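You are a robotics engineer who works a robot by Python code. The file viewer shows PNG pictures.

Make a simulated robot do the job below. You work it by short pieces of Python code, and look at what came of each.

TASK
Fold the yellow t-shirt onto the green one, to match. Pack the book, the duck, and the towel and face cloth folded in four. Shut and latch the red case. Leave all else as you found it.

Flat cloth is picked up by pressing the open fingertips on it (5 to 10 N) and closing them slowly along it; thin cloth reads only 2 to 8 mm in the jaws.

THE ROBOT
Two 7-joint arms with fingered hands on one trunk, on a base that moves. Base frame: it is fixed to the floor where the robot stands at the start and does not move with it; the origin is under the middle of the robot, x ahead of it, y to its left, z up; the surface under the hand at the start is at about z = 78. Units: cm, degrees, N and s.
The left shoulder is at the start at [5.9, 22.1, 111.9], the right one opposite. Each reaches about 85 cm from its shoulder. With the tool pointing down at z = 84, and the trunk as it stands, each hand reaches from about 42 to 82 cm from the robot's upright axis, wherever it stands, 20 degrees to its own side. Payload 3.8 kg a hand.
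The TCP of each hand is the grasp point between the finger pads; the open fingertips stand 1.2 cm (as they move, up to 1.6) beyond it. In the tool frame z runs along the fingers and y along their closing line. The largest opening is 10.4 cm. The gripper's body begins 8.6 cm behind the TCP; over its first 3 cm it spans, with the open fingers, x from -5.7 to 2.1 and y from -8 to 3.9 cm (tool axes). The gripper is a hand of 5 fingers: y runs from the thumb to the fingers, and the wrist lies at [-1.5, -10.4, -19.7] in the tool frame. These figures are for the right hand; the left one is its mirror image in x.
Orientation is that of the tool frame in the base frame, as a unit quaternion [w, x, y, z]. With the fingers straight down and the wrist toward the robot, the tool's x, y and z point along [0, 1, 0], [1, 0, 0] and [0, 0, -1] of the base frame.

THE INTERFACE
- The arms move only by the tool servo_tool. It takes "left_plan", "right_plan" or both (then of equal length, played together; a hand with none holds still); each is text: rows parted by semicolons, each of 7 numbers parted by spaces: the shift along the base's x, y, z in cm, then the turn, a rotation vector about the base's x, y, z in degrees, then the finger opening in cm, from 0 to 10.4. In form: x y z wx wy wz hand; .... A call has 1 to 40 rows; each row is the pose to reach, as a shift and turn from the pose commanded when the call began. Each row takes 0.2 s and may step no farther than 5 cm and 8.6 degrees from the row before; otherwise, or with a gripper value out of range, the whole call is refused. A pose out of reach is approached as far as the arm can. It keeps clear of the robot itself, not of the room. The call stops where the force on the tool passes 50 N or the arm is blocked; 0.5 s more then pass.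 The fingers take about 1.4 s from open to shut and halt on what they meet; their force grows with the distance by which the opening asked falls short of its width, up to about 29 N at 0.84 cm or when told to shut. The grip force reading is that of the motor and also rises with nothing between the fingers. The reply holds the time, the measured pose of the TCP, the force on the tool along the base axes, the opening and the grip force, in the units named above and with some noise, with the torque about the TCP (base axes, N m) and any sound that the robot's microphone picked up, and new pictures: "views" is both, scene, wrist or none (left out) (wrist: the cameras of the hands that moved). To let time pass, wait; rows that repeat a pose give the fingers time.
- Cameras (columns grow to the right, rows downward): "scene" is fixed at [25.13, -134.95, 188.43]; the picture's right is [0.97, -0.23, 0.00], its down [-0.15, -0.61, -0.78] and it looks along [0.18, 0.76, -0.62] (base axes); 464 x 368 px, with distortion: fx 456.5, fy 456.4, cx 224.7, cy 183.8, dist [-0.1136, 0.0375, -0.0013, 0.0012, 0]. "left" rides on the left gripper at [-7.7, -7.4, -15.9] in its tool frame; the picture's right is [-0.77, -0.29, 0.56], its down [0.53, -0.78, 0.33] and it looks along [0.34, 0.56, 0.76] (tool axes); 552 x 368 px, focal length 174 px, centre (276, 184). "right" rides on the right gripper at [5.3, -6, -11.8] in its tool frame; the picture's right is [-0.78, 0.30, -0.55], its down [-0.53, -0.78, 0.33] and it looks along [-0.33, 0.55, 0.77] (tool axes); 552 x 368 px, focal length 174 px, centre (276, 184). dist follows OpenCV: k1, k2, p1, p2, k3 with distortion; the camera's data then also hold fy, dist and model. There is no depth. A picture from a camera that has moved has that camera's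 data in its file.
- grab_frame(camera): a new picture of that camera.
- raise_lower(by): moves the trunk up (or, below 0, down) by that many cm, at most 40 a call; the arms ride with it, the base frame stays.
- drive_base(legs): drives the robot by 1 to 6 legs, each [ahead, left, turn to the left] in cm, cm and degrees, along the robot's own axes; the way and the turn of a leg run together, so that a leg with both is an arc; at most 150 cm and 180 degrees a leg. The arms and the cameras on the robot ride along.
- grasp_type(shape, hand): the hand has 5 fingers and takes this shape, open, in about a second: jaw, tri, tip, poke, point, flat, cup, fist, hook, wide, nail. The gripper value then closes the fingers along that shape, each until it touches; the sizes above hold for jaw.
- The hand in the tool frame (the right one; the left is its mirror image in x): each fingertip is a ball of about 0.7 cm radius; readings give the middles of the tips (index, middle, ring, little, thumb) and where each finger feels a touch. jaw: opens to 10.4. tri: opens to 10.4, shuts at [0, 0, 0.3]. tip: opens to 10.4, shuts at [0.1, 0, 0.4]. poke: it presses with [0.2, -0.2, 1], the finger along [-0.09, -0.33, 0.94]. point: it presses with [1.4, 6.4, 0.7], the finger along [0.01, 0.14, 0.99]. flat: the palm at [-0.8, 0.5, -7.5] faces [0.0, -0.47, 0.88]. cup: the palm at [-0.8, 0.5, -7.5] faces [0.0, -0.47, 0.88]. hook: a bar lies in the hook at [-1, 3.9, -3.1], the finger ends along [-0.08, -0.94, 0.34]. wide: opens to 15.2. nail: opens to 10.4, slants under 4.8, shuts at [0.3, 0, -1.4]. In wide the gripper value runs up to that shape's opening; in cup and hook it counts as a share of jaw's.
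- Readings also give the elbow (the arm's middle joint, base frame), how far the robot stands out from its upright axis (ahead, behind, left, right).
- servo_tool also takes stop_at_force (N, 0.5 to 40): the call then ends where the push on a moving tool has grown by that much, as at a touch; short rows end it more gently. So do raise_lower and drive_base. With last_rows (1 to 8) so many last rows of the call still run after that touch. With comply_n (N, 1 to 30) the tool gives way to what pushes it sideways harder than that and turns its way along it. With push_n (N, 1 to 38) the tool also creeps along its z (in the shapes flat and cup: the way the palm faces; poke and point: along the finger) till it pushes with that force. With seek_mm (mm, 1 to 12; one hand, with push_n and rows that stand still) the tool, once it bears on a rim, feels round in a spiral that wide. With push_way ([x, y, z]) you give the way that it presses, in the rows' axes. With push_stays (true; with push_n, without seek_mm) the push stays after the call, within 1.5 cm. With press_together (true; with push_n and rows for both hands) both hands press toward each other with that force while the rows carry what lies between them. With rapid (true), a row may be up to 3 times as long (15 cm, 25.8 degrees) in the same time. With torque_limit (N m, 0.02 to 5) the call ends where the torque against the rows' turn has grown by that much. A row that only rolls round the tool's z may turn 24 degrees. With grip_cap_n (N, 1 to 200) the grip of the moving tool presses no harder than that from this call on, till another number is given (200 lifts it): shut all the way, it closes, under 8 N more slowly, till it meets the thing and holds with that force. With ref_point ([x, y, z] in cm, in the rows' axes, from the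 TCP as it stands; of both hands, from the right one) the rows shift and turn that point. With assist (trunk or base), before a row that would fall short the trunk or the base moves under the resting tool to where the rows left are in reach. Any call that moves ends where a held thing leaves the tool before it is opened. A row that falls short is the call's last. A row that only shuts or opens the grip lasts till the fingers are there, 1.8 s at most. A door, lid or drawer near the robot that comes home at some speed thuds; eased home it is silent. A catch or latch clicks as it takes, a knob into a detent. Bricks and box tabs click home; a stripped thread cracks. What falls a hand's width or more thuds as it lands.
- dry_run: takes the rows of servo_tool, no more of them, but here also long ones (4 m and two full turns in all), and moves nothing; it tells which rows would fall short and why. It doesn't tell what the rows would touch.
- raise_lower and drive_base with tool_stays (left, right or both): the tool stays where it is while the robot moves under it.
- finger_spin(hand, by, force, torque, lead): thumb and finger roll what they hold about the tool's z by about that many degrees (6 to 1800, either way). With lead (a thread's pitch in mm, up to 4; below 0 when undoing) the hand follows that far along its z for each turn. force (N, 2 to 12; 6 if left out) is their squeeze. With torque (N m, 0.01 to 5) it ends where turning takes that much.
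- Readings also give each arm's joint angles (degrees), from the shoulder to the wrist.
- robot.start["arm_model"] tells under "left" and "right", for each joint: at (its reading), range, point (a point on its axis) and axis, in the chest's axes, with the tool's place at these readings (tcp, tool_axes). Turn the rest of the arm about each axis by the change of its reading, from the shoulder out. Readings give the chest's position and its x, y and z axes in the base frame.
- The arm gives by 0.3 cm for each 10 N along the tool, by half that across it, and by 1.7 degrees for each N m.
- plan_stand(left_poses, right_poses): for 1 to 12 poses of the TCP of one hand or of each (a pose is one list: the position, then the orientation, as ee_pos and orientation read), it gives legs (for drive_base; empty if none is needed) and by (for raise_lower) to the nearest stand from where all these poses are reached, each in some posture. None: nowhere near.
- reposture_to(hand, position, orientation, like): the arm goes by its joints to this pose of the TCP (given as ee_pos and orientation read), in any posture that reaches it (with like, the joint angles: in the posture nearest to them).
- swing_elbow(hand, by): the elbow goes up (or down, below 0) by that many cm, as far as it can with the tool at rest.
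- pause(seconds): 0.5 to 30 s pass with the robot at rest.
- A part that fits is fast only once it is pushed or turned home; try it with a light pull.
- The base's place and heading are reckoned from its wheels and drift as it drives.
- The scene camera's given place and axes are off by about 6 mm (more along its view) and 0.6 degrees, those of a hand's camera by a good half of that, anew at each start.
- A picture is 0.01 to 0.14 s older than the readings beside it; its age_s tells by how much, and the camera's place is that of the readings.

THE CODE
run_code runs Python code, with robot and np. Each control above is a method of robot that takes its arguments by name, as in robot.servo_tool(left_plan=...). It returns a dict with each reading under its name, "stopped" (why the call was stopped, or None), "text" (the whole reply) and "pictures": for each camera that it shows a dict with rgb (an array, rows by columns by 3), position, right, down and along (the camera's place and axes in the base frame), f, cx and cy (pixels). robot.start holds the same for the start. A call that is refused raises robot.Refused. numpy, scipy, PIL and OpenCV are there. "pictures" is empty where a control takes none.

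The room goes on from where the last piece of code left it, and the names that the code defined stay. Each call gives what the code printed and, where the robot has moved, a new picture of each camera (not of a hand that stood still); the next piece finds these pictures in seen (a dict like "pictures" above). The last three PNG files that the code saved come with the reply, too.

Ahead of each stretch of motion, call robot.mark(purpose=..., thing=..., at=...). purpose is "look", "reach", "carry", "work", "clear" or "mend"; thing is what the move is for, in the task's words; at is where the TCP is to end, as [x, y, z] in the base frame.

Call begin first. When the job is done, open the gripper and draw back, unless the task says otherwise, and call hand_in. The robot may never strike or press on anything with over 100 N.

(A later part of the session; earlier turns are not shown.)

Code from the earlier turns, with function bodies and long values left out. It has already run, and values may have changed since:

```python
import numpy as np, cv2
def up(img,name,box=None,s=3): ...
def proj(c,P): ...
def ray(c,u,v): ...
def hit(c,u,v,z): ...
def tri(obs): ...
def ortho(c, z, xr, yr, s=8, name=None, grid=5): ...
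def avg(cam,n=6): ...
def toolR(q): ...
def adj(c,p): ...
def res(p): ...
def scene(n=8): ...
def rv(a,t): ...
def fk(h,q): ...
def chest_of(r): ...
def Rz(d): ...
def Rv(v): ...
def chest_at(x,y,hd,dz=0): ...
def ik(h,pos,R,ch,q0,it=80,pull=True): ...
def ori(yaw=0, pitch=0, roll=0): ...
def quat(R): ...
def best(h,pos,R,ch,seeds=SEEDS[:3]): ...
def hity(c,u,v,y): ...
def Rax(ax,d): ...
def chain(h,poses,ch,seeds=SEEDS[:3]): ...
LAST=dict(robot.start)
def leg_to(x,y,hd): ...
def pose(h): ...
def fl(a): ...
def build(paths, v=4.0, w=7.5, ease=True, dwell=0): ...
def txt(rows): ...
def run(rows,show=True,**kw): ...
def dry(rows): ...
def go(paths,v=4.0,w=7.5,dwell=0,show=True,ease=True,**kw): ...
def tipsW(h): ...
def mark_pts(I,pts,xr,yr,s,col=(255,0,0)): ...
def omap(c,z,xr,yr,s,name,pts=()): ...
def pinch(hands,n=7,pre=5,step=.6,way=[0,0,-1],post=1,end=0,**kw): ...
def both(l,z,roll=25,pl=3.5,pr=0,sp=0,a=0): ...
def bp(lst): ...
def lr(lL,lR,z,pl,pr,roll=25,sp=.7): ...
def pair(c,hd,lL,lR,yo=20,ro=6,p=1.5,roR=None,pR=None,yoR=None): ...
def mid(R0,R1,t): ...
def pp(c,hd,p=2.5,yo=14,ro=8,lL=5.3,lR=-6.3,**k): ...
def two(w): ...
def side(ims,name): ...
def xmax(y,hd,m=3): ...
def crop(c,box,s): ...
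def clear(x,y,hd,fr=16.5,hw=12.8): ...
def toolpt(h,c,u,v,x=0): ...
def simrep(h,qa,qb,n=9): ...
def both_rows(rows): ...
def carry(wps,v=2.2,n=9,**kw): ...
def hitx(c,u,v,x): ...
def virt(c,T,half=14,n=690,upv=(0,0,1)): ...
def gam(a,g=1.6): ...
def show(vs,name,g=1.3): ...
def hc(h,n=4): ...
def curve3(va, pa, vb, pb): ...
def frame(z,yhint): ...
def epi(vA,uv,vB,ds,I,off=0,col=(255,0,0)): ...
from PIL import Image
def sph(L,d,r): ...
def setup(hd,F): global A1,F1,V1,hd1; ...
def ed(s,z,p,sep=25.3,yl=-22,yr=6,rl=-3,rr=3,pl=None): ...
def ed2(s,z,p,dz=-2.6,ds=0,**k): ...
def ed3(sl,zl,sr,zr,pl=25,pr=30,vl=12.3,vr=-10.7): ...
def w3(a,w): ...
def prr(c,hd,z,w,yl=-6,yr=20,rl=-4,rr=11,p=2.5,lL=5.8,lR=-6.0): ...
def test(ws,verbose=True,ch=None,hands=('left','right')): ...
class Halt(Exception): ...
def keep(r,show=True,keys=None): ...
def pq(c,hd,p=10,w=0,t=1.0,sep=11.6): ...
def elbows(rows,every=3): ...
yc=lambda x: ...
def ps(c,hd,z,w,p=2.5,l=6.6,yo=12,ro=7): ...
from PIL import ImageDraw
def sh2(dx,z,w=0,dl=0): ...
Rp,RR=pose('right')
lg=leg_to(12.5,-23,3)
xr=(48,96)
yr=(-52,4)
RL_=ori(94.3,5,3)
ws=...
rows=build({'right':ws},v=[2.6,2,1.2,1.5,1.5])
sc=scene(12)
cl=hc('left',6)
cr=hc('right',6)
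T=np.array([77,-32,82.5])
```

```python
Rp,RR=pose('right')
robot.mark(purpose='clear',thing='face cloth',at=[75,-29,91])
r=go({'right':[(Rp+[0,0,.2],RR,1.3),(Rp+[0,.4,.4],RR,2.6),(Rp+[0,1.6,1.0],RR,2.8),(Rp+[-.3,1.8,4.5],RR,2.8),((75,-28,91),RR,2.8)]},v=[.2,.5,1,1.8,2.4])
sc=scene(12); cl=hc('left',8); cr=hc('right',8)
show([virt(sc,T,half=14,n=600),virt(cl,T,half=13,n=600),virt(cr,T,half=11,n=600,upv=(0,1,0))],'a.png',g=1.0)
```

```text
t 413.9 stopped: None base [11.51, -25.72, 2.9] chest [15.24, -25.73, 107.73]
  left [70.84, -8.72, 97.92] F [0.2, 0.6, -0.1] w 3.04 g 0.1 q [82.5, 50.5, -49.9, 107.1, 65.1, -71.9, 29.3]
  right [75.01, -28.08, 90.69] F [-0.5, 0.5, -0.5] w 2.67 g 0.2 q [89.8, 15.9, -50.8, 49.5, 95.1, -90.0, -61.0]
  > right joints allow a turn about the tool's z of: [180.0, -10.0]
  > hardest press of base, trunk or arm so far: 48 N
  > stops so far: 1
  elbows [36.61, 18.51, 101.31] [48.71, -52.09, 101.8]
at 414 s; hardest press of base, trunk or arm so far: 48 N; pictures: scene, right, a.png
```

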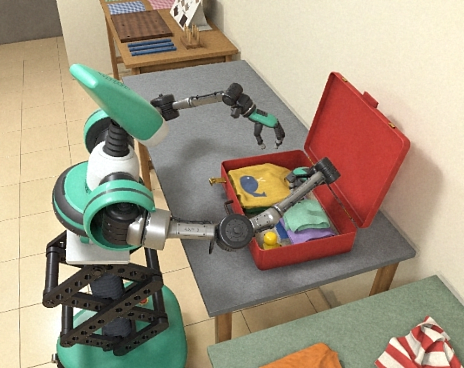

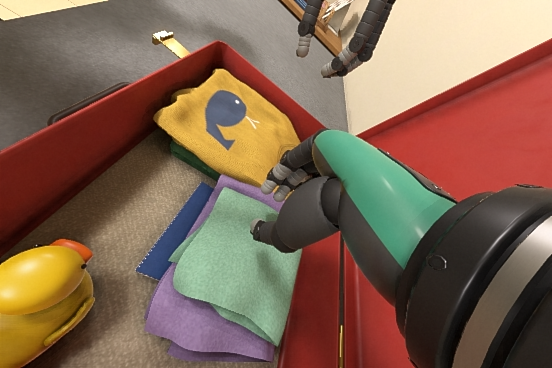

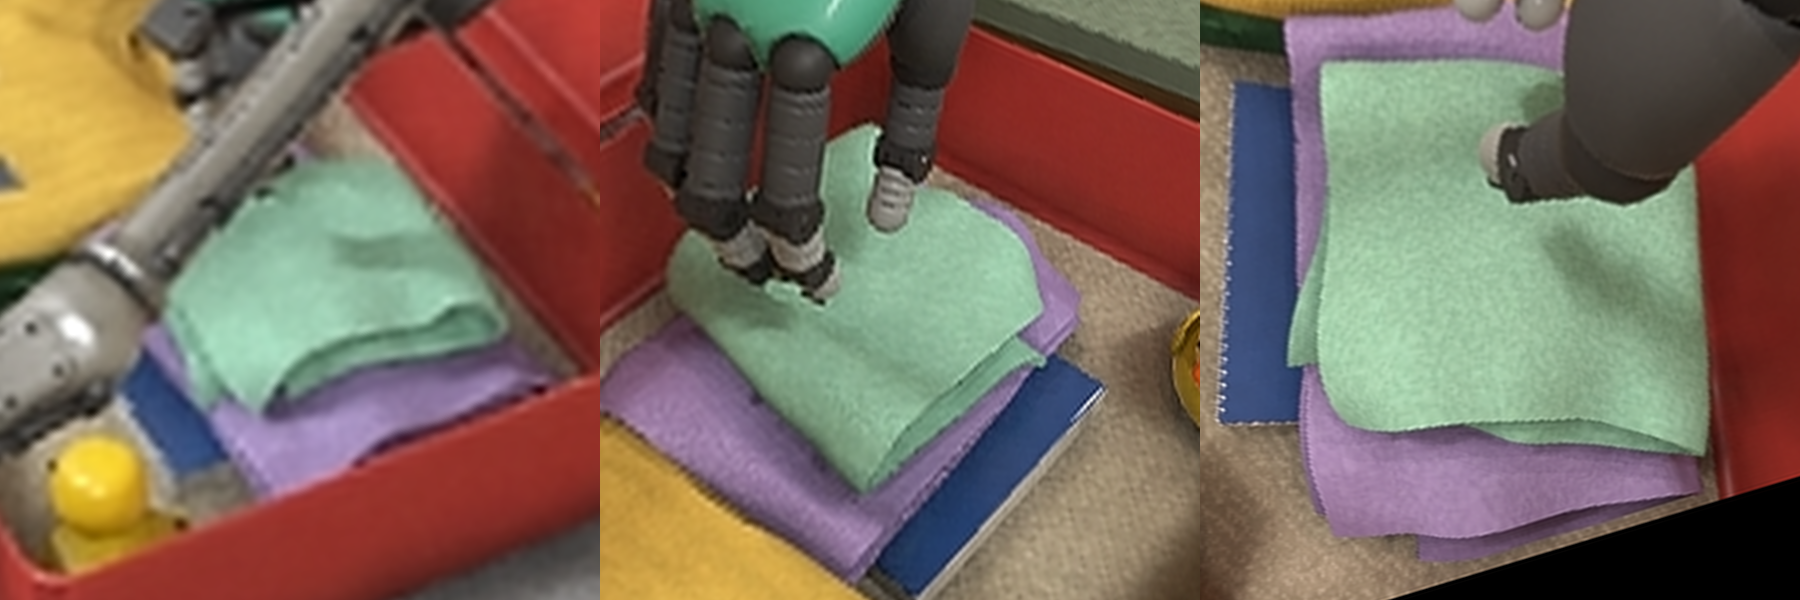

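```python
side([ortho(c,83.5,(62,92),(-48,-16),s=18) for c in (cl,cr,sc)],'b.png')
Lp,LR=pose('left');Rp,RR=pose('right')
RT=ori(14,52,0)
Rw=[((74,-28,100),mid(RR,RT,.25),3.5),((78,-26,114),mid(RR,RT,.7),5),((86,-24,123),RT,6)]
Lw=[((67,-2,99),LR,3),((62,8,100),ori(-18,14,-5),3),((57,16,100),ori(-25,20,-5),3)]
rows=build({'left':Lw,'right':Rw},v=3.6,w=7.5);_=dry(rows);elbows(rows)
robot.mark(purpose='reach',thing='red case lid',at=[98,-23,122])
r=run(rows)
sc=scene(14); cl=hc('left',8); cr=hc('right',8)
T=np.array([97,-23,120.])
show([virt(sc,T,half=12,n=600),virt(cl,T,half=14,n=600),virt(cr,T,half=10,n=600)],'a.png',g=1.1)
```

```text
dry 14 rows: every row is in reach
left fingertips at the last pose, as now bent (base frame): [[58.7, 14.4, 100.4], [59.5, 15.9, 100.3], [60.2, 17.5, 100.6], [60.7, 19.0, 101.6], [55.1, 16.7, 98.9]]
right fingertips at the last pose, as now bent (base frame): [[87.4, -23.0, 124.4], [87.8, -24.6, 124.4], [87.9, -26.2, 124.7], [87.4, -27.9, 125.5], [84.9, -24.2, 121.1]]
left elbow [[32, 22, 102], [26, 25, 104], [20, 26, 107], [13, 25, 112], [11, 24, 112]] q [ 75. 110. -55. 112. 135. -45. -35.] err 0.0
right elbow [[47, -58, 101], [46, -61, 101], [46, -60, 103], [48, -56, 105], [49, -52, 107]] q [100.  15. -48.  78.  18. -57.  41.] err 0.0
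t 417.2 stopped: None base [11.51, -25.72, 2.9] chest [15.24, -25.78, 107.7]
  left [57.03, 15.91, 100.03] F [0.1, 1.0, -0.3] w 3.04 g 0.0 q [75.5, 110.3, -55.3, 112.4, 135.0, -44.4, -34.7]
  right [86.02, -23.99, 123.02] F [-0.2, 0.5, -0.2] w 5.98 g 0.2 q [99.9, 14.8, -47.8, 77.8, 18.1, -57.2, 40.6]
  > left joints allow a turn about the tool's z of: [100.0, -210.0]
  > right joints allow a turn about the tool's z of: [90.0, -80.0]
  > hardest press of base, trunk or arm so far: 48 N
  > stops so far: 1
  elbows [10.49, 24.42, 112.0] [49.19, -51.6, 106.91]
at 417 s; hardest press of base, trunk or arm so far: 48 N; pictures: scene, right, left, b.png, a.png
```

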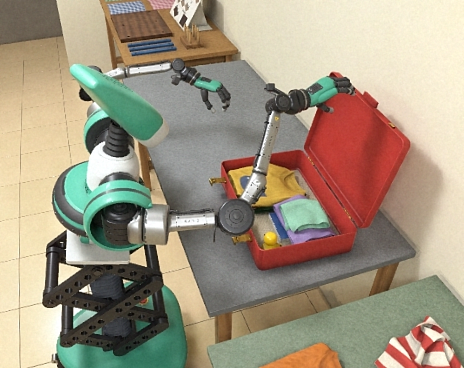

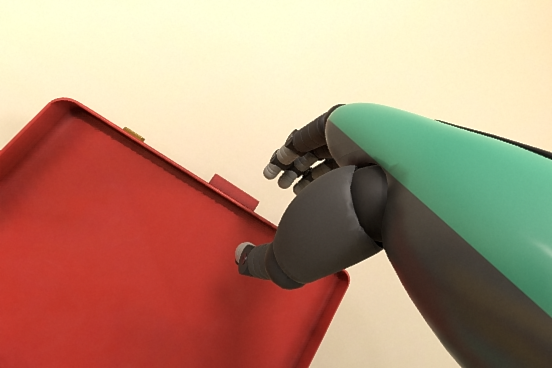

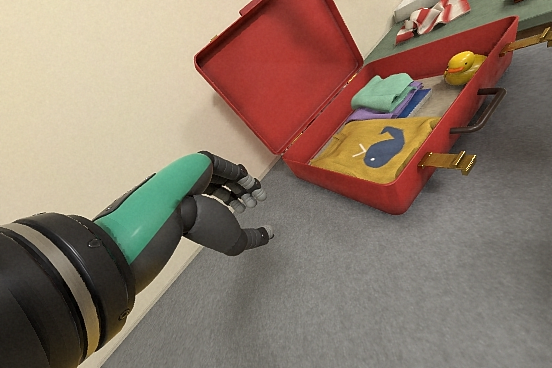

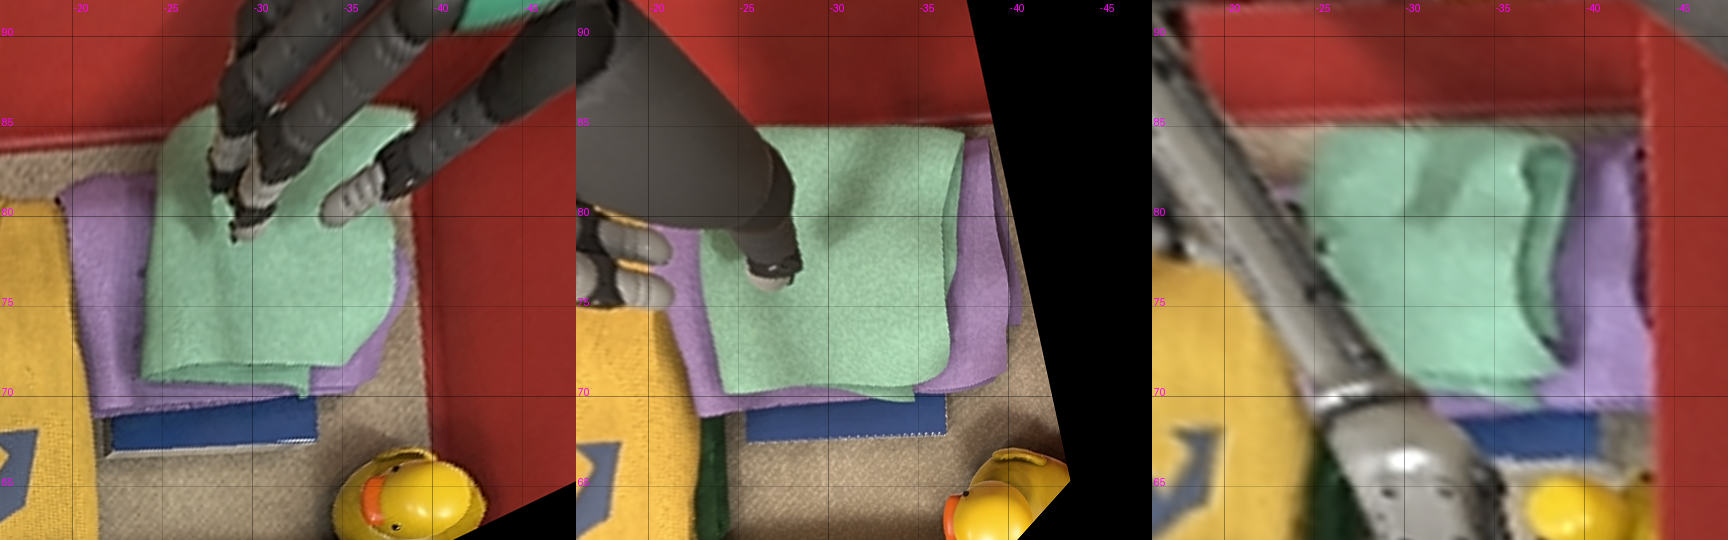

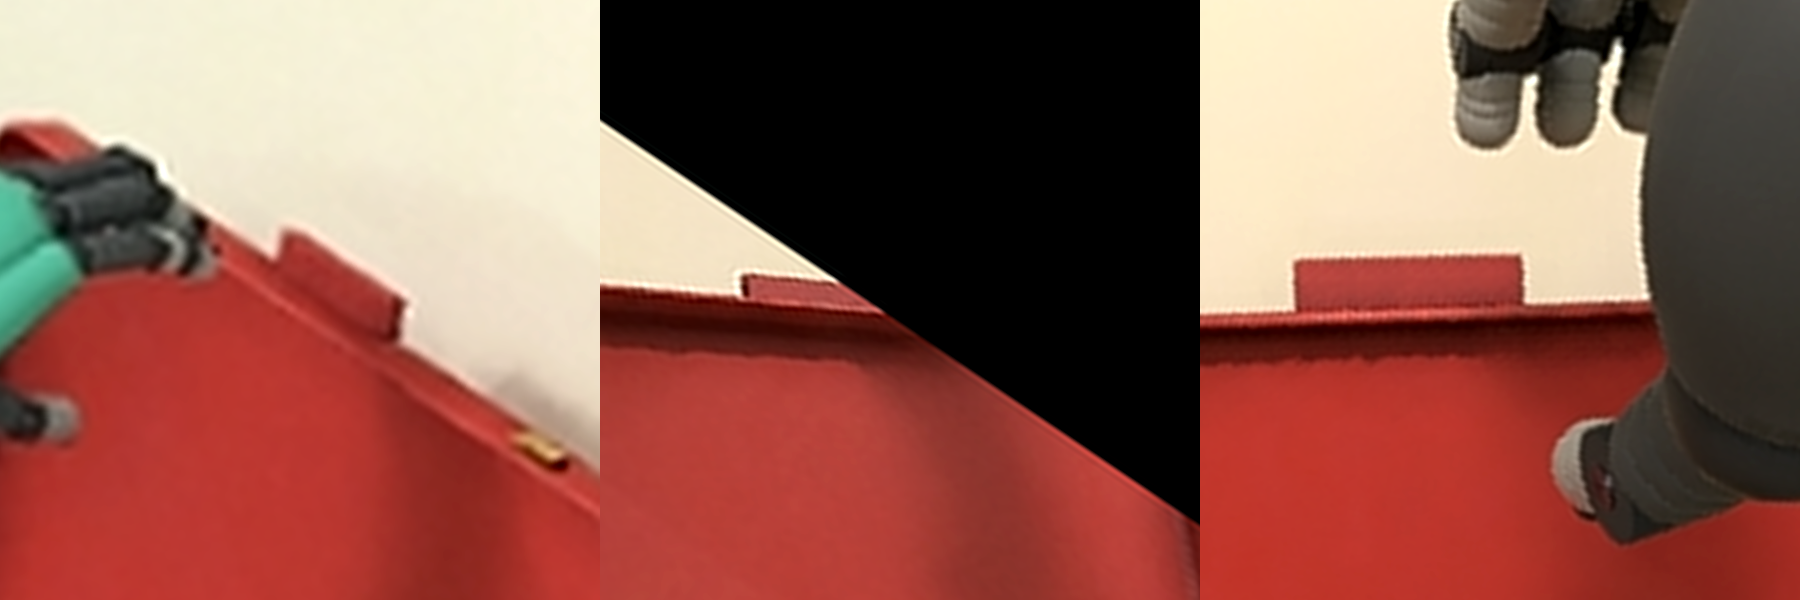

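```python
va=virt(sc,T,half=12,n=600);vb=virt(cl,T,half=14,n=600);vc=virt(cr,T,half=10,n=600)
print('TL hand cams',tri([(vb,145,274),(vc,95,261)]))
print('TL scene+right',tri([(va,286,231),(vc,95,261)]))
print('TR scene+right',tri([(va,398,297),(vc,322,255)]))
print('scene tab on x planes',[hitx(va,286,231,x).round(1) for x in (97,98,99,100)])
w1=virt(cl,(74,-24,85),half=26,n=900);w2=virt(sc,(74,-24,98),half=36,n=900)
show([w1,w2],'a.png',g=1.15)
show([virt(cl,(53,-10,84),half=6,n=600),virt(cl,(55,-39,84),half=7,n=600),virt(sc,(54,-38,84),half=7,n=600)],'b.png',g=1.2)
```

```text
TL hand cams (array([ 99.01545707, -15.9035361 , 120.9618739 ]), [0.054317667182160134, 0.054317667182142315])
TL scene+right (array([100.67272571, -15.87888053, 120.01911396]), [0.7790025419265232, 0.7790025419265143])
TR scene+right (array([100.81521889, -24.27158998, 120.29658045]), [0.5949153215445451, 0.5949153215445455])
scene tab on x planes [array([ 97. , -22. , 122.6]), array([ 98. , -20.4, 121.7]), array([ 99. , -18.8, 120.8]), array([100. , -17.2, 119.9])]
at 417 s; hardest press of base, trunk or arm so far: 48 N; pictures: a.png, b.png
```

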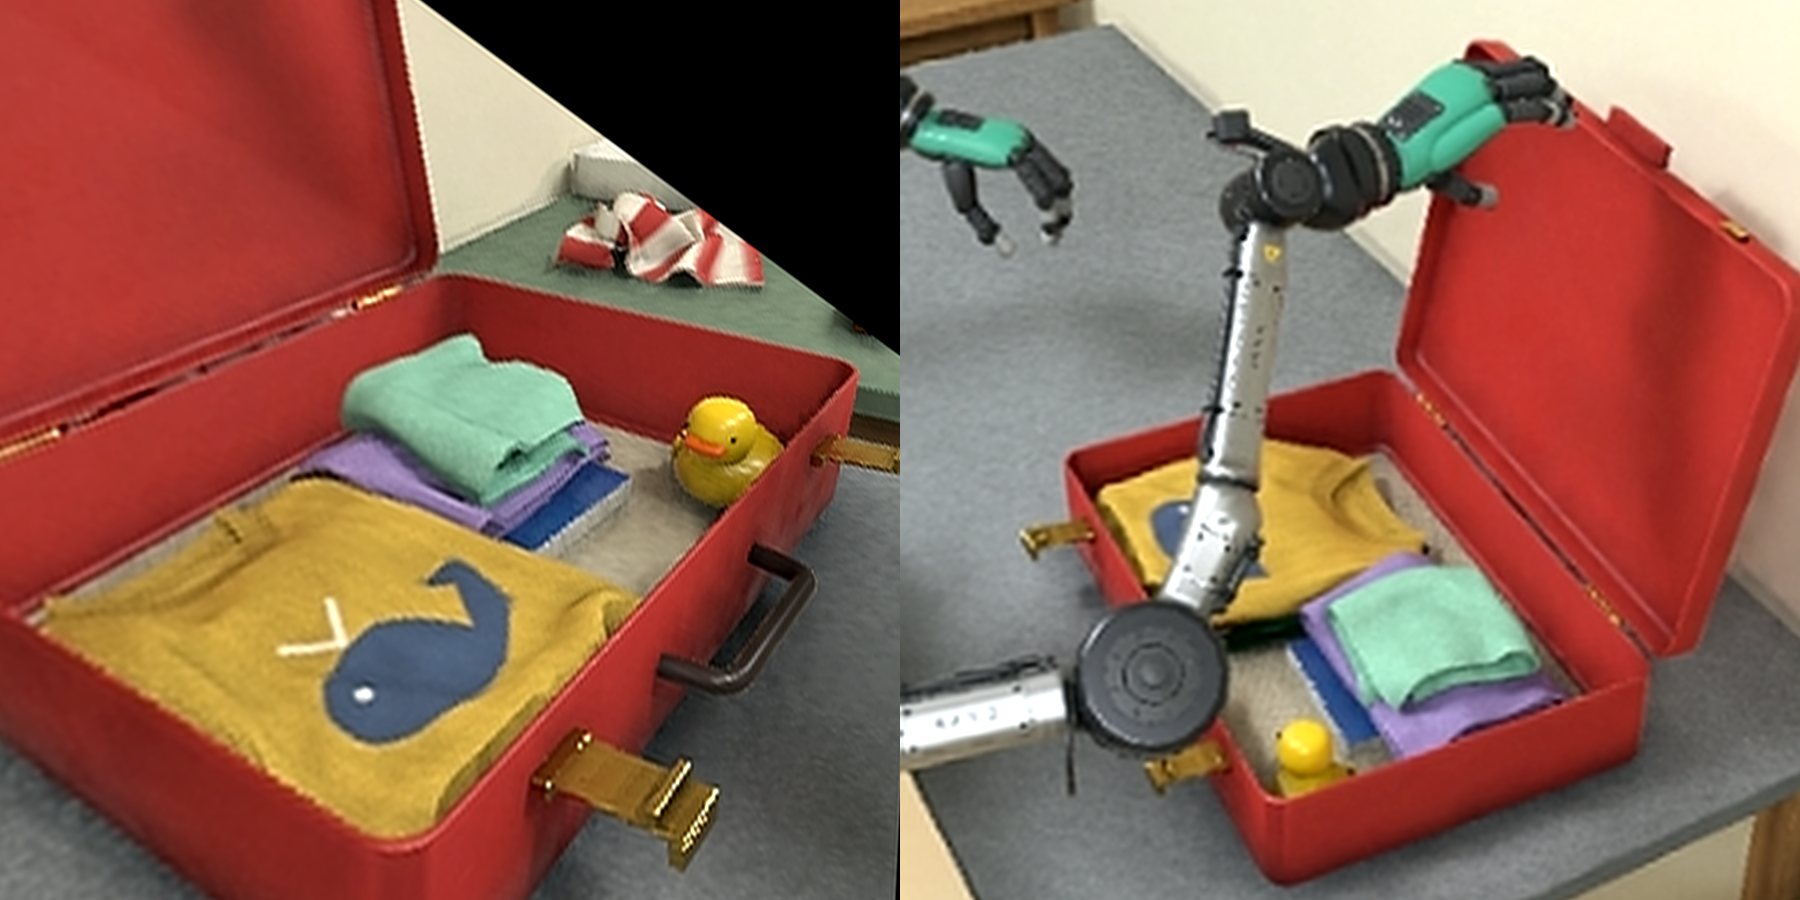

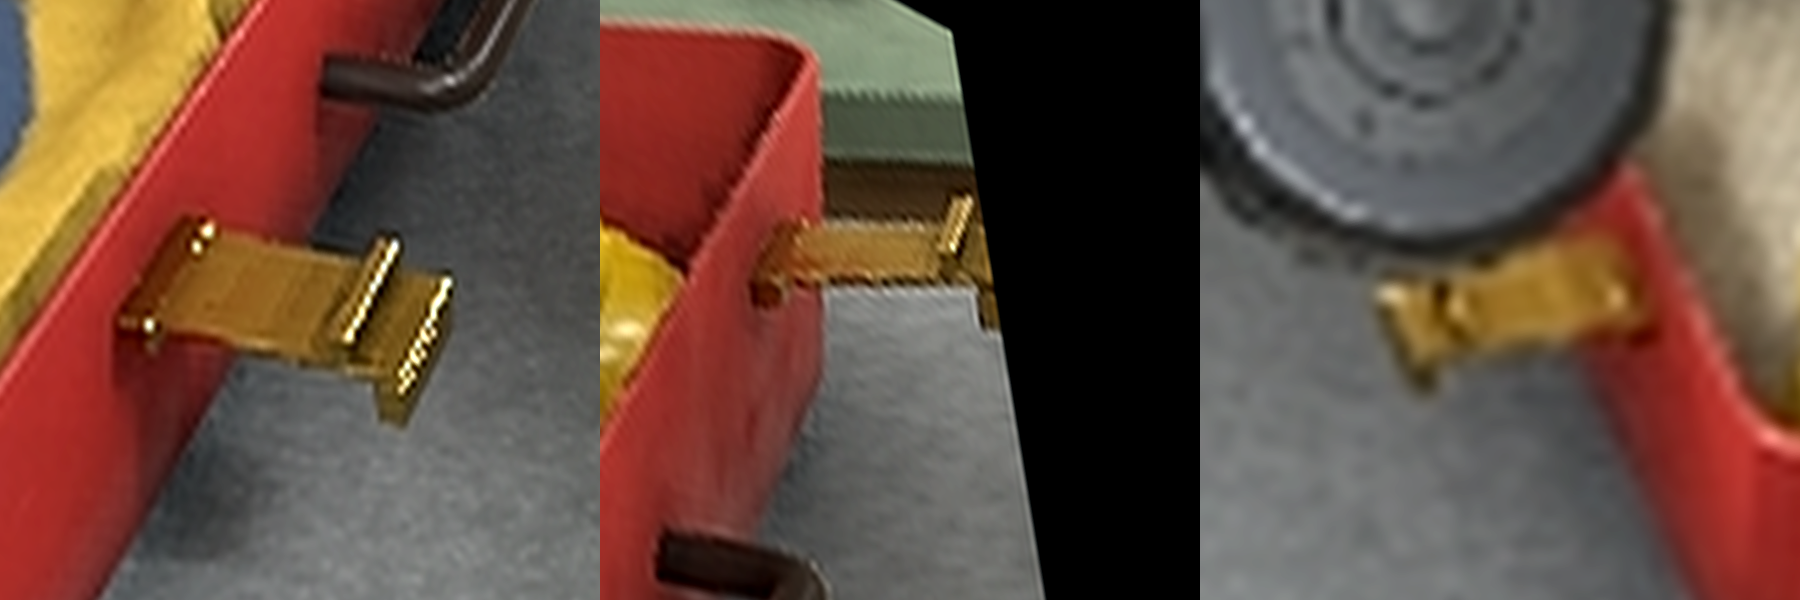

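```python
from scipy.optimize import least_squares
def cm(p):
    # case frame: origin hinge middle, a toward wall, v left
    R=Rz(p['hd']);H=np.array([p['hx'],p['hy'],p['hz']]);th=np.radians(p['th'])
    er=R@np.array([-np.cos(th),0,np.sin(th)]);en=R@np.array([np.sin(th),0,np.cos(th)]);v=R[:,1];a=R[:,0]
    return (lambda r,l,n:H+r*er+l*v+n*en),(lambda d,l,z:H-d*a+l*v+np.array([0,0,z]))
def wire(p):
    Ld,B=cm(p);W=p['W'];D=p['D'];S=[]
    for n in (0,p['t']): S+= [[Ld(.4,-W,n),Ld(D,-W,n),Ld(D,W,n),Ld(.4,W,n),Ld(.4,-W,n)]]
    for n in (p['n0'],p['n0']+p['tt']): S+=[[Ld(D,-4,n),Ld(D+p['tl'],-4,n),Ld(D+p['tl'],4,n),Ld(D,4,n),Ld(D,-4,n)]]
    S+=[[B(.4,-W,0),B(D,-W,0),B(D,W,0),B(.4,W,0),B(.4,-W,0)]]
    return S
def draw(v,S,col=(0,255,255),g=1.15):
    I=Image.fromarray(gam(v['rgb'],g));D=ImageDraw.Draw(I)
    for s in S:
        for a,b in zip(s[:-1],s[1:]):
            u=proj(v,np.linspace(a,b,12));D.line([tuple(x) for x in u],fill=col,width=1)
    return I
PS=dict(hx=89.4,hy=-22.9,hz=87.3,hd=1.8,th=103,W=23.4,D=33.2,t=3.2,n0=2.0,tt=.8,tl=2.0)
PO=dict(PS,hx=89.3,hy=-20.7,hd=4.3)
x1=virt(sc,(97,-28,118),half=20,n=900);x2=virt(sc,(75,-23,98),half=38,n=900)
side([draw(x1,wire(PS)),draw(x2,wire(PS))],'a.png')
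x3=virt(cl,(78,-22,97),half=38,n=900);x4=virt(cr,(97,-15,116),half=20,n=900)
side([draw(x3,wire(PO)),draw(x4,wire(PO))],'b.png')
```

```text
at 417 s; hardest press of base, trunk or arm so far: 48 N; pictures: a.png, b.png
```

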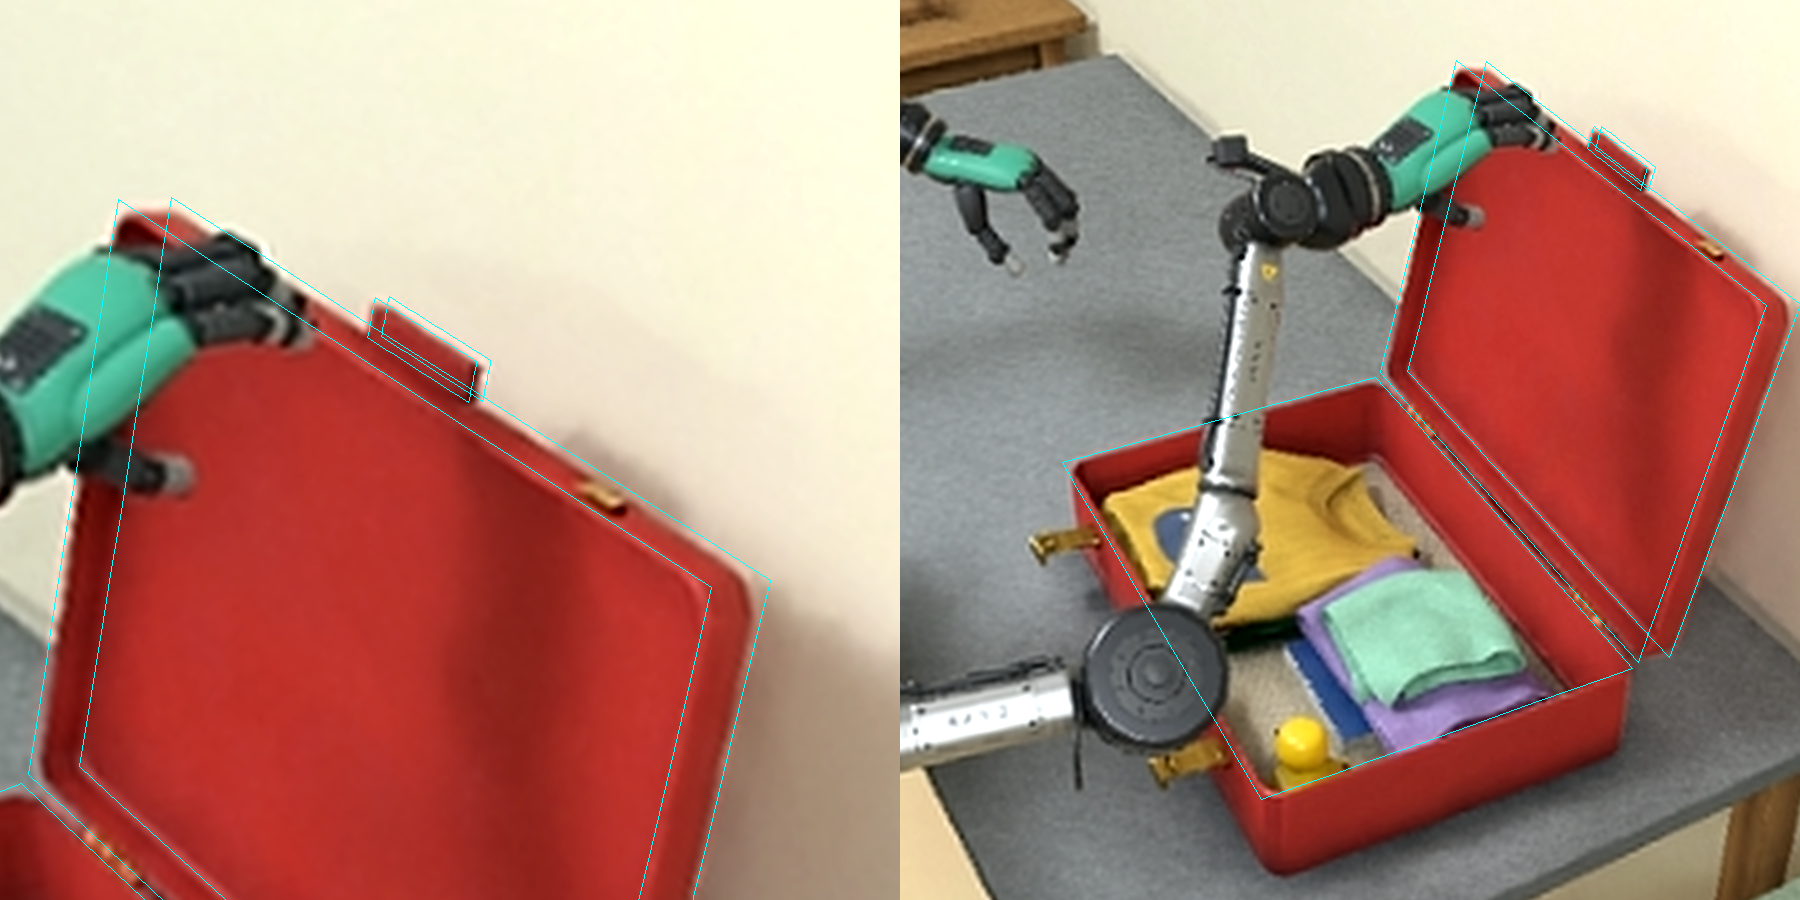

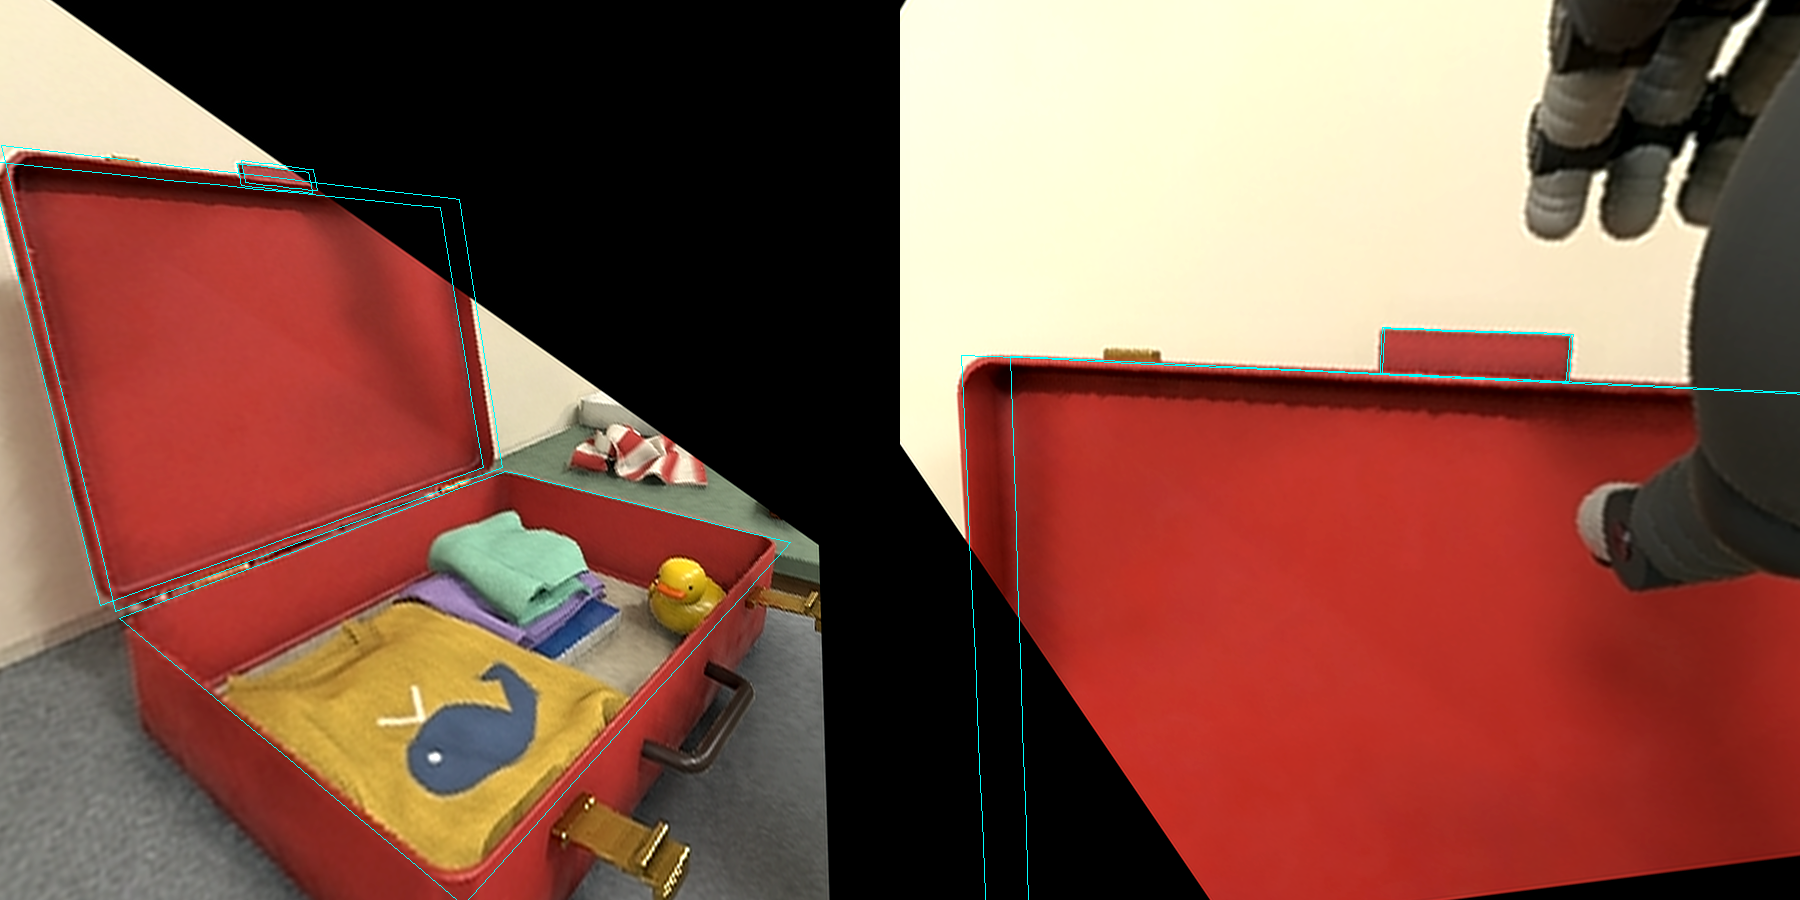

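```python
PO=dict(PO,D=32.9)
def lidpose(th,r,n,pitch,yaw=0,l=0.8,p=None,roll=0):
    p=dict(PO if p is None else p,th=th);Ld,B=cm(p)
    return Ld(r,l,n),ori(p['hd']+yaw,pitch,roll)
def by_fing(th,r,n,pitch,w,yaw=0,l=0.8,p=None):
    P,R=lidpose(th,r,n,pitch,yaw,l,p);return P-R@np.array([0,.7+w/2,.35]),R,w
def at_base(x,y,hd,dz=0):
    c,R=chest_of(LAST);b=LAST['robot x, y, heading'];T=Rz(hd-b[2])
    return T@(c-[b[0],b[1],0])+[x,y,dz]+Rz(hd)@np.array([-.3*dz,0,0]),T@R
path=[by_fing(103,37,4.6,40,4.4,6),by_fing(103,33.2,4.6,38,4.4,6),by_fing(95,33.4,4,26,4.4,4),by_fing(86,33.8,4,12,4.4,2)]
path+=[lidpose(t,34.1,2.5,pc)+(0,) for t,pc in ((84,12),(65,24),(45,37),(25,49),(10,56),(0,60))]
for b in [(11.5,-25.7,2.9),(13,-22,18),(12.5,-16,14),(12,-10,10),(-3,-16,5),(-5,-22,4)]:
    ch=at_base(*b);out=[]
    q=np.array(LAST['right_joint angles'])
    for w in path:
        q2,e,mg,P=ik('right',w[0],w[1],ch,q,40)
        if e<.3:q=q2
        out.append((int(mg) if e<.3 else -round(e,1),int(q2[3]),int(P[3][2])))
    print(b,round(clear(*b,fr=17.5),1),out)
```

```text
(11.5, -25.7, 2.9) 5.8 [(-5.4, 9, 115), (-3.9, 9, 114), (-3.2, 9, 117), (-4.0, 9, 120), (-4.4, 9, 120), (27, 73, 115), (22, 114, 116), (7, 136, 111), (5, 138, 85), (10, 133, 79)]
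(13, -22, 18) 2.2 [(41, 46, 111), (45, 55, 108), (39, 55, 112), (26, 47, 117), (27, 44, 118), (22, 97, 116), (10, 133, 115), (-9.4, 143, 111), (-10.2, 143, 85), (-3.6, 143, 84)]
(12.5, -16, 14) 2.8 [(41, 43, 111), (45, 52, 109), (42, 54, 112), (28, 46, 117), (29, 43, 118), (25, 98, 115), (8, 135, 112), (-17.8, 143, 106), (-18.2, 143, 99), (-7.6, 143, 92)]
(12, -10, 10) 3.5 [(33, 35, 112), (44, 46, 109), (45, 49, 112), (30, 41, 117), (31, 39, 118), (28, 97, 113), (8, 135, 110), (-42.3, 143, 108), (-43.7, 143, 119), (-10.4, 143, 100)]
(-3, -16, 5) 19.8 [(-16.3, 6, 110), (-15.1, 7, 109), (-12.5, 9, 114), (-11.7, 9, 117), (-11.9, 9, 117), (28, 33, 115), (39, 97, 106), (18, 125, 99), (13, 130, 92), (17, 126, 87)]
(-5, -22, 4) 22.1 [(-17.3, 3, 110), (-16.3, 4, 109), (-15.6, 9, 113), (-14.7, 9, 116), (-15.0, 9, 116), (-2.3, 9, 118), (38, 85, 105), (29, 114, 96), (24, 119, 88), (27, 116, 84)]
at 417 s; hardest press of base, trunk or arm so far: 48 N; pictures: none, as the robot has not moved
```

```python
robot.mark(purpose='reach',thing='red case lid',at=fl(path[1][0]))
r=keep(robot.drive_base(legs=[leg_to(12.3,-22.5,17)],tool_stays='right'))
cr=hc('right',8); cl=hc('left',8)
x3=virt(cl,(78,-22,97),half=38,n=900);x4=virt(cr,(97,-15,116),half=20,n=900)
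side([draw(x3,wire(PO)),draw(x4,wire(PO))],'b.png')
```

```text
t 419.9 stopped: None base [12.36, -22.6, 16.5] chest [15.9, -21.62, 107.74]
  left [46.44, 28.9, 100.02] F [-0.3, 1.1, -0.3] w 3.04 g 0.0 q [75.4, 110.3, -55.3, 112.4, 134.9, -44.4, -34.6]
  right [86.06, -24.21, 122.97] F [-0.2, 0.4, -0.5] w 6.0 g 0.1 q [92.7, 41.3, -40.1, 97.8, 23.3, -65.4, 40.5]
  > hardest press of base, trunk or arm so far: 48 N
  > stops so far: 1
  elbows [-0.7, 26.0, 111.99] [53.3, -52.11, 104.68]
at 420 s; hardest press of base, trunk or arm so far: 48 N; pictures: scene, left, b.png
```

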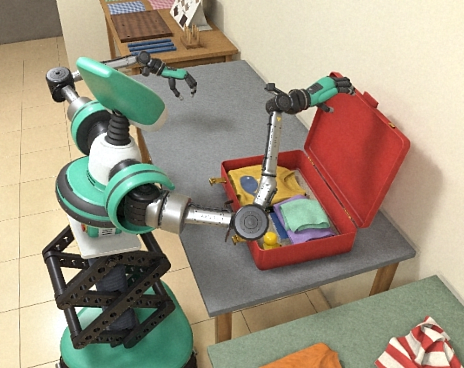

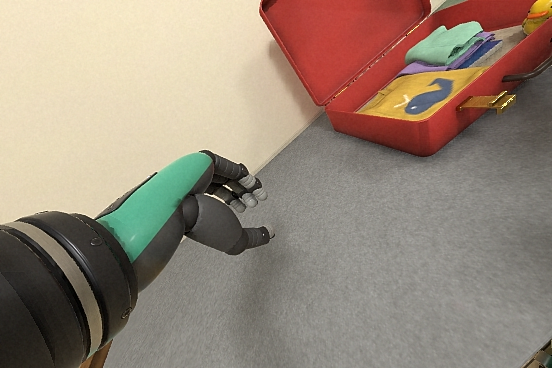

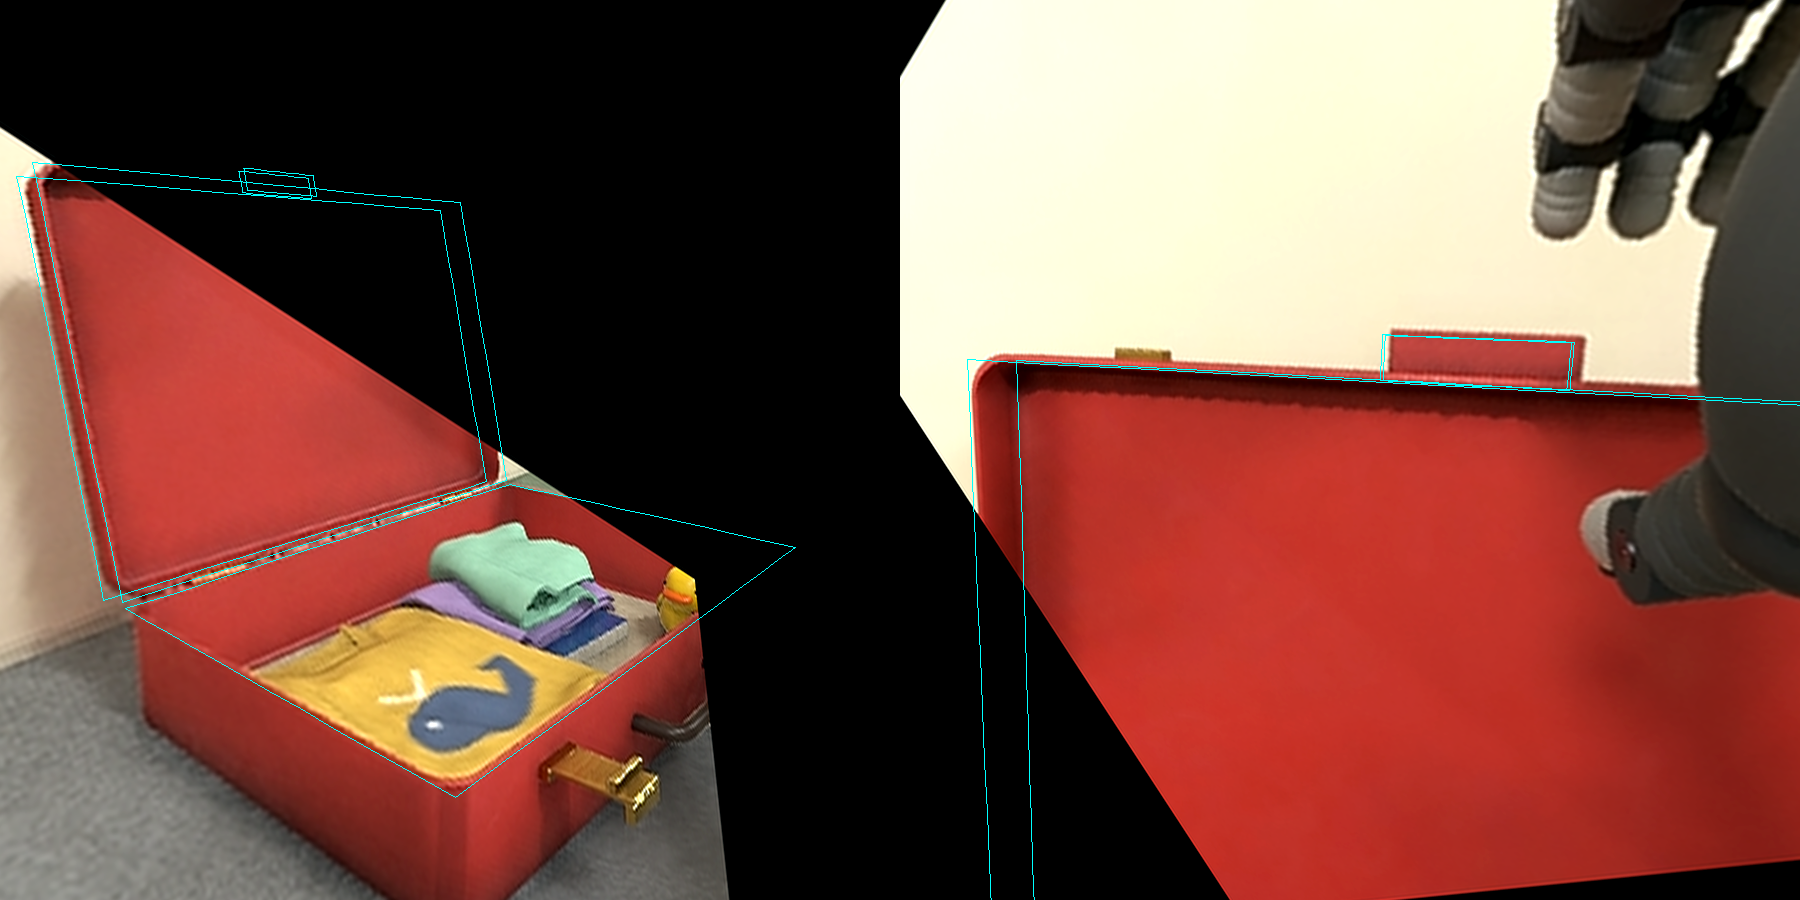

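```python
PO=dict(PO,D=33.1,hx=89.1,hy=-21.1)
ws=[by_fing(103,37.8,-2,42,7,4,1.5),by_fing(103,37.4,4.0,38,7,3,1.5),by_fing(103,35.8,5.0,36,6.2,3,1.5),by_fing(103,33.6,4.6,34,5,3,1.5)]
rows=build({'right':ws},v=[3,2.2,1.2,1.2]);_=dry(rows);elbows(rows)
r=run(rows)
cr=hc('right',8); sc=scene(12)
P=pose('right')[0]
side([draw(virt(cr,P,half=8,n=700),wire(PO)),Image.fromarray(virt(sc,P+[0,-3,0],half=12,n=700)['rgb'])],'b.png')
```

```text
dry 9 rows: every row is in reach
right fingertips at the last pose, as now bent (base frame): [[101.2, -18.0, 119.2], [101.5, -19.7, 119.3], [101.5, -21.3, 119.6], [101.2, -22.9, 120.7], [95.3, -19.4, 115.2]]
right elbow [[55, -44, 109], [55, -39, 112], [55, -38, 112]] q [109.  14. -47.  43.  24. -59.  30.] err 0.0
t 422.2 stopped: None base [12.36, -22.61, 16.5] chest [15.89, -21.58, 107.74]
  left [46.44, 28.93, 100.02] F [-0.1, 1.0, -0.3] w 3.04 g 0.0 q [75.5, 110.3, -55.3, 112.4, 134.9, -44.4, -34.6]
  right [98.15, -19.02, 117.51] F [-0.3, 0.6, 0.0] w 4.97 g 0.0 q [108.6, 13.7, -45.1, 42.6, 22.8, -59.4, 28.9]
  > right joints allow a turn about the tool's z of: [30.0, -30.0]
  > hardest press of base, trunk or arm so far: 48 N
  > stops so far: 1
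  elbows [-0.7, 26.0, 111.99] [54.7, -38.21, 111.39]
at 422 s; hardest press of base, trunk or arm so far: 48 N; pictures: scene, right, b.png
```

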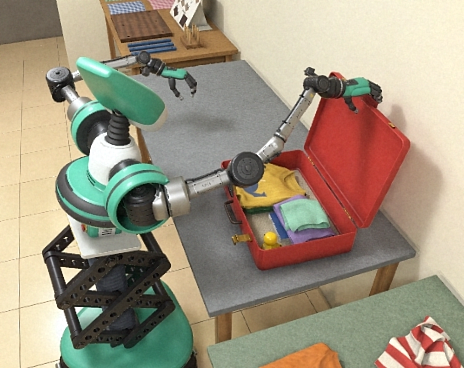

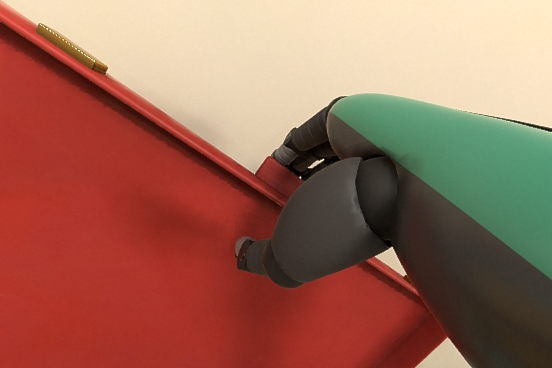

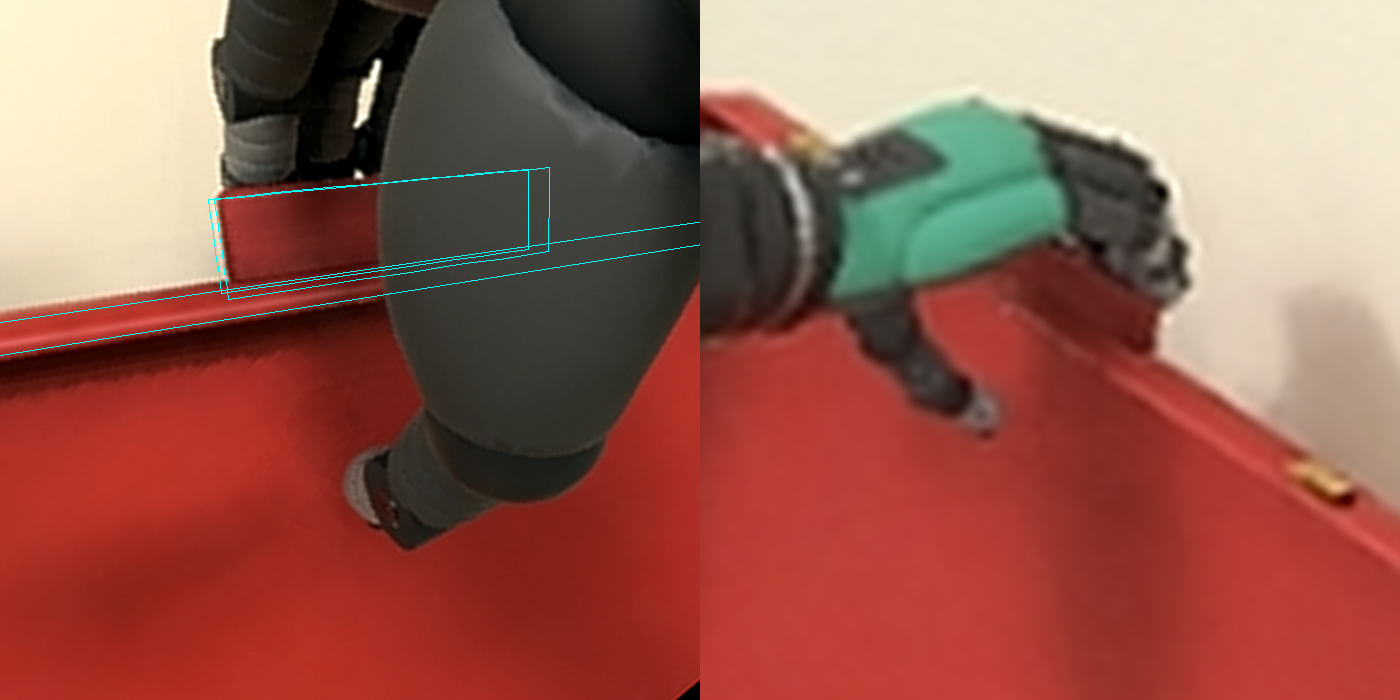

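```python
PO=dict(PO,D=33.35)
ws=[by_fing(101,33.7,3.8,30,5,3,1.3),by_fing(94,34.0,3.8,19,5,2,1.1),by_fing(86,34.3,3.8,7,4.6,0,1.0)]
rows=build({'right':ws},v=1.6,w=3.5);_=dry(rows);elbows(rows)
robot.mark(purpose='work',thing='red case lid',at=fl(lidpose(0,34,2.5,55)[0]))
r=run(rows)
cr=hc('right',8); sc=scene(12)
P=pose('right')[0]
side([draw(virt(cr,P,half=7,n=700),wire(dict(PO,th=86))),draw(virt(sc,P+[0,-3,-3],half=14,n=700),wire(dict(PS,th=86)))],'b.png')
print([l for l in r['text'].split('\n') if 'touch' in l or 'sound' in l or 'torque' in l])
```

```text
dry 9 rows: every row is in reach
right fingertips at the last pose, as now bent (base frame): [[90.5, -19.4, 121.8], [90.7, -21.1, 121.8], [90.9, -22.6, 122.2], [90.9, -24.1, 123.4], [84.3, -20.4, 121.1]]
right elbow [[54, -38, 113], [53, -36, 117], [51, -34, 121]] q [128.   3. -42.  21.  32. -88.  20.] err 0.0
t 424.5 stopped: None base [12.36, -22.6, 16.5] chest [15.89, -21.57, 107.74]
  left [46.43, 28.94, 99.99] F [-0.1, 0.8, -0.3] w 3.04 g 0.0 q [75.4, 110.3, -55.3, 112.4, 134.9, -44.4, -34.6]
  right [87.42, -20.2, 121.78] F [0.2, 0.3, -0.2] w 4.6 g 0.0 q [128.6, 2.6, -41.0, 18.9, 30.8, -87.6, 19.0]
  > right joints allow a turn about the tool's z of: [0.0, -20.0]
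  > hardest press of base, trunk or arm so far: 48 N
  > stops so far: 1
  elbows [-0.7, 26.0, 111.99] [50.31, -33.79, 121.19]
['left_torque: [-0.1, -0.03, -0.09]', 'right_torque: [-0.03, -0.02, -0.02]']
at 424 s; hardest press of base, trunk or arm so far: 48 N; pictures: scene, right, b.png
```

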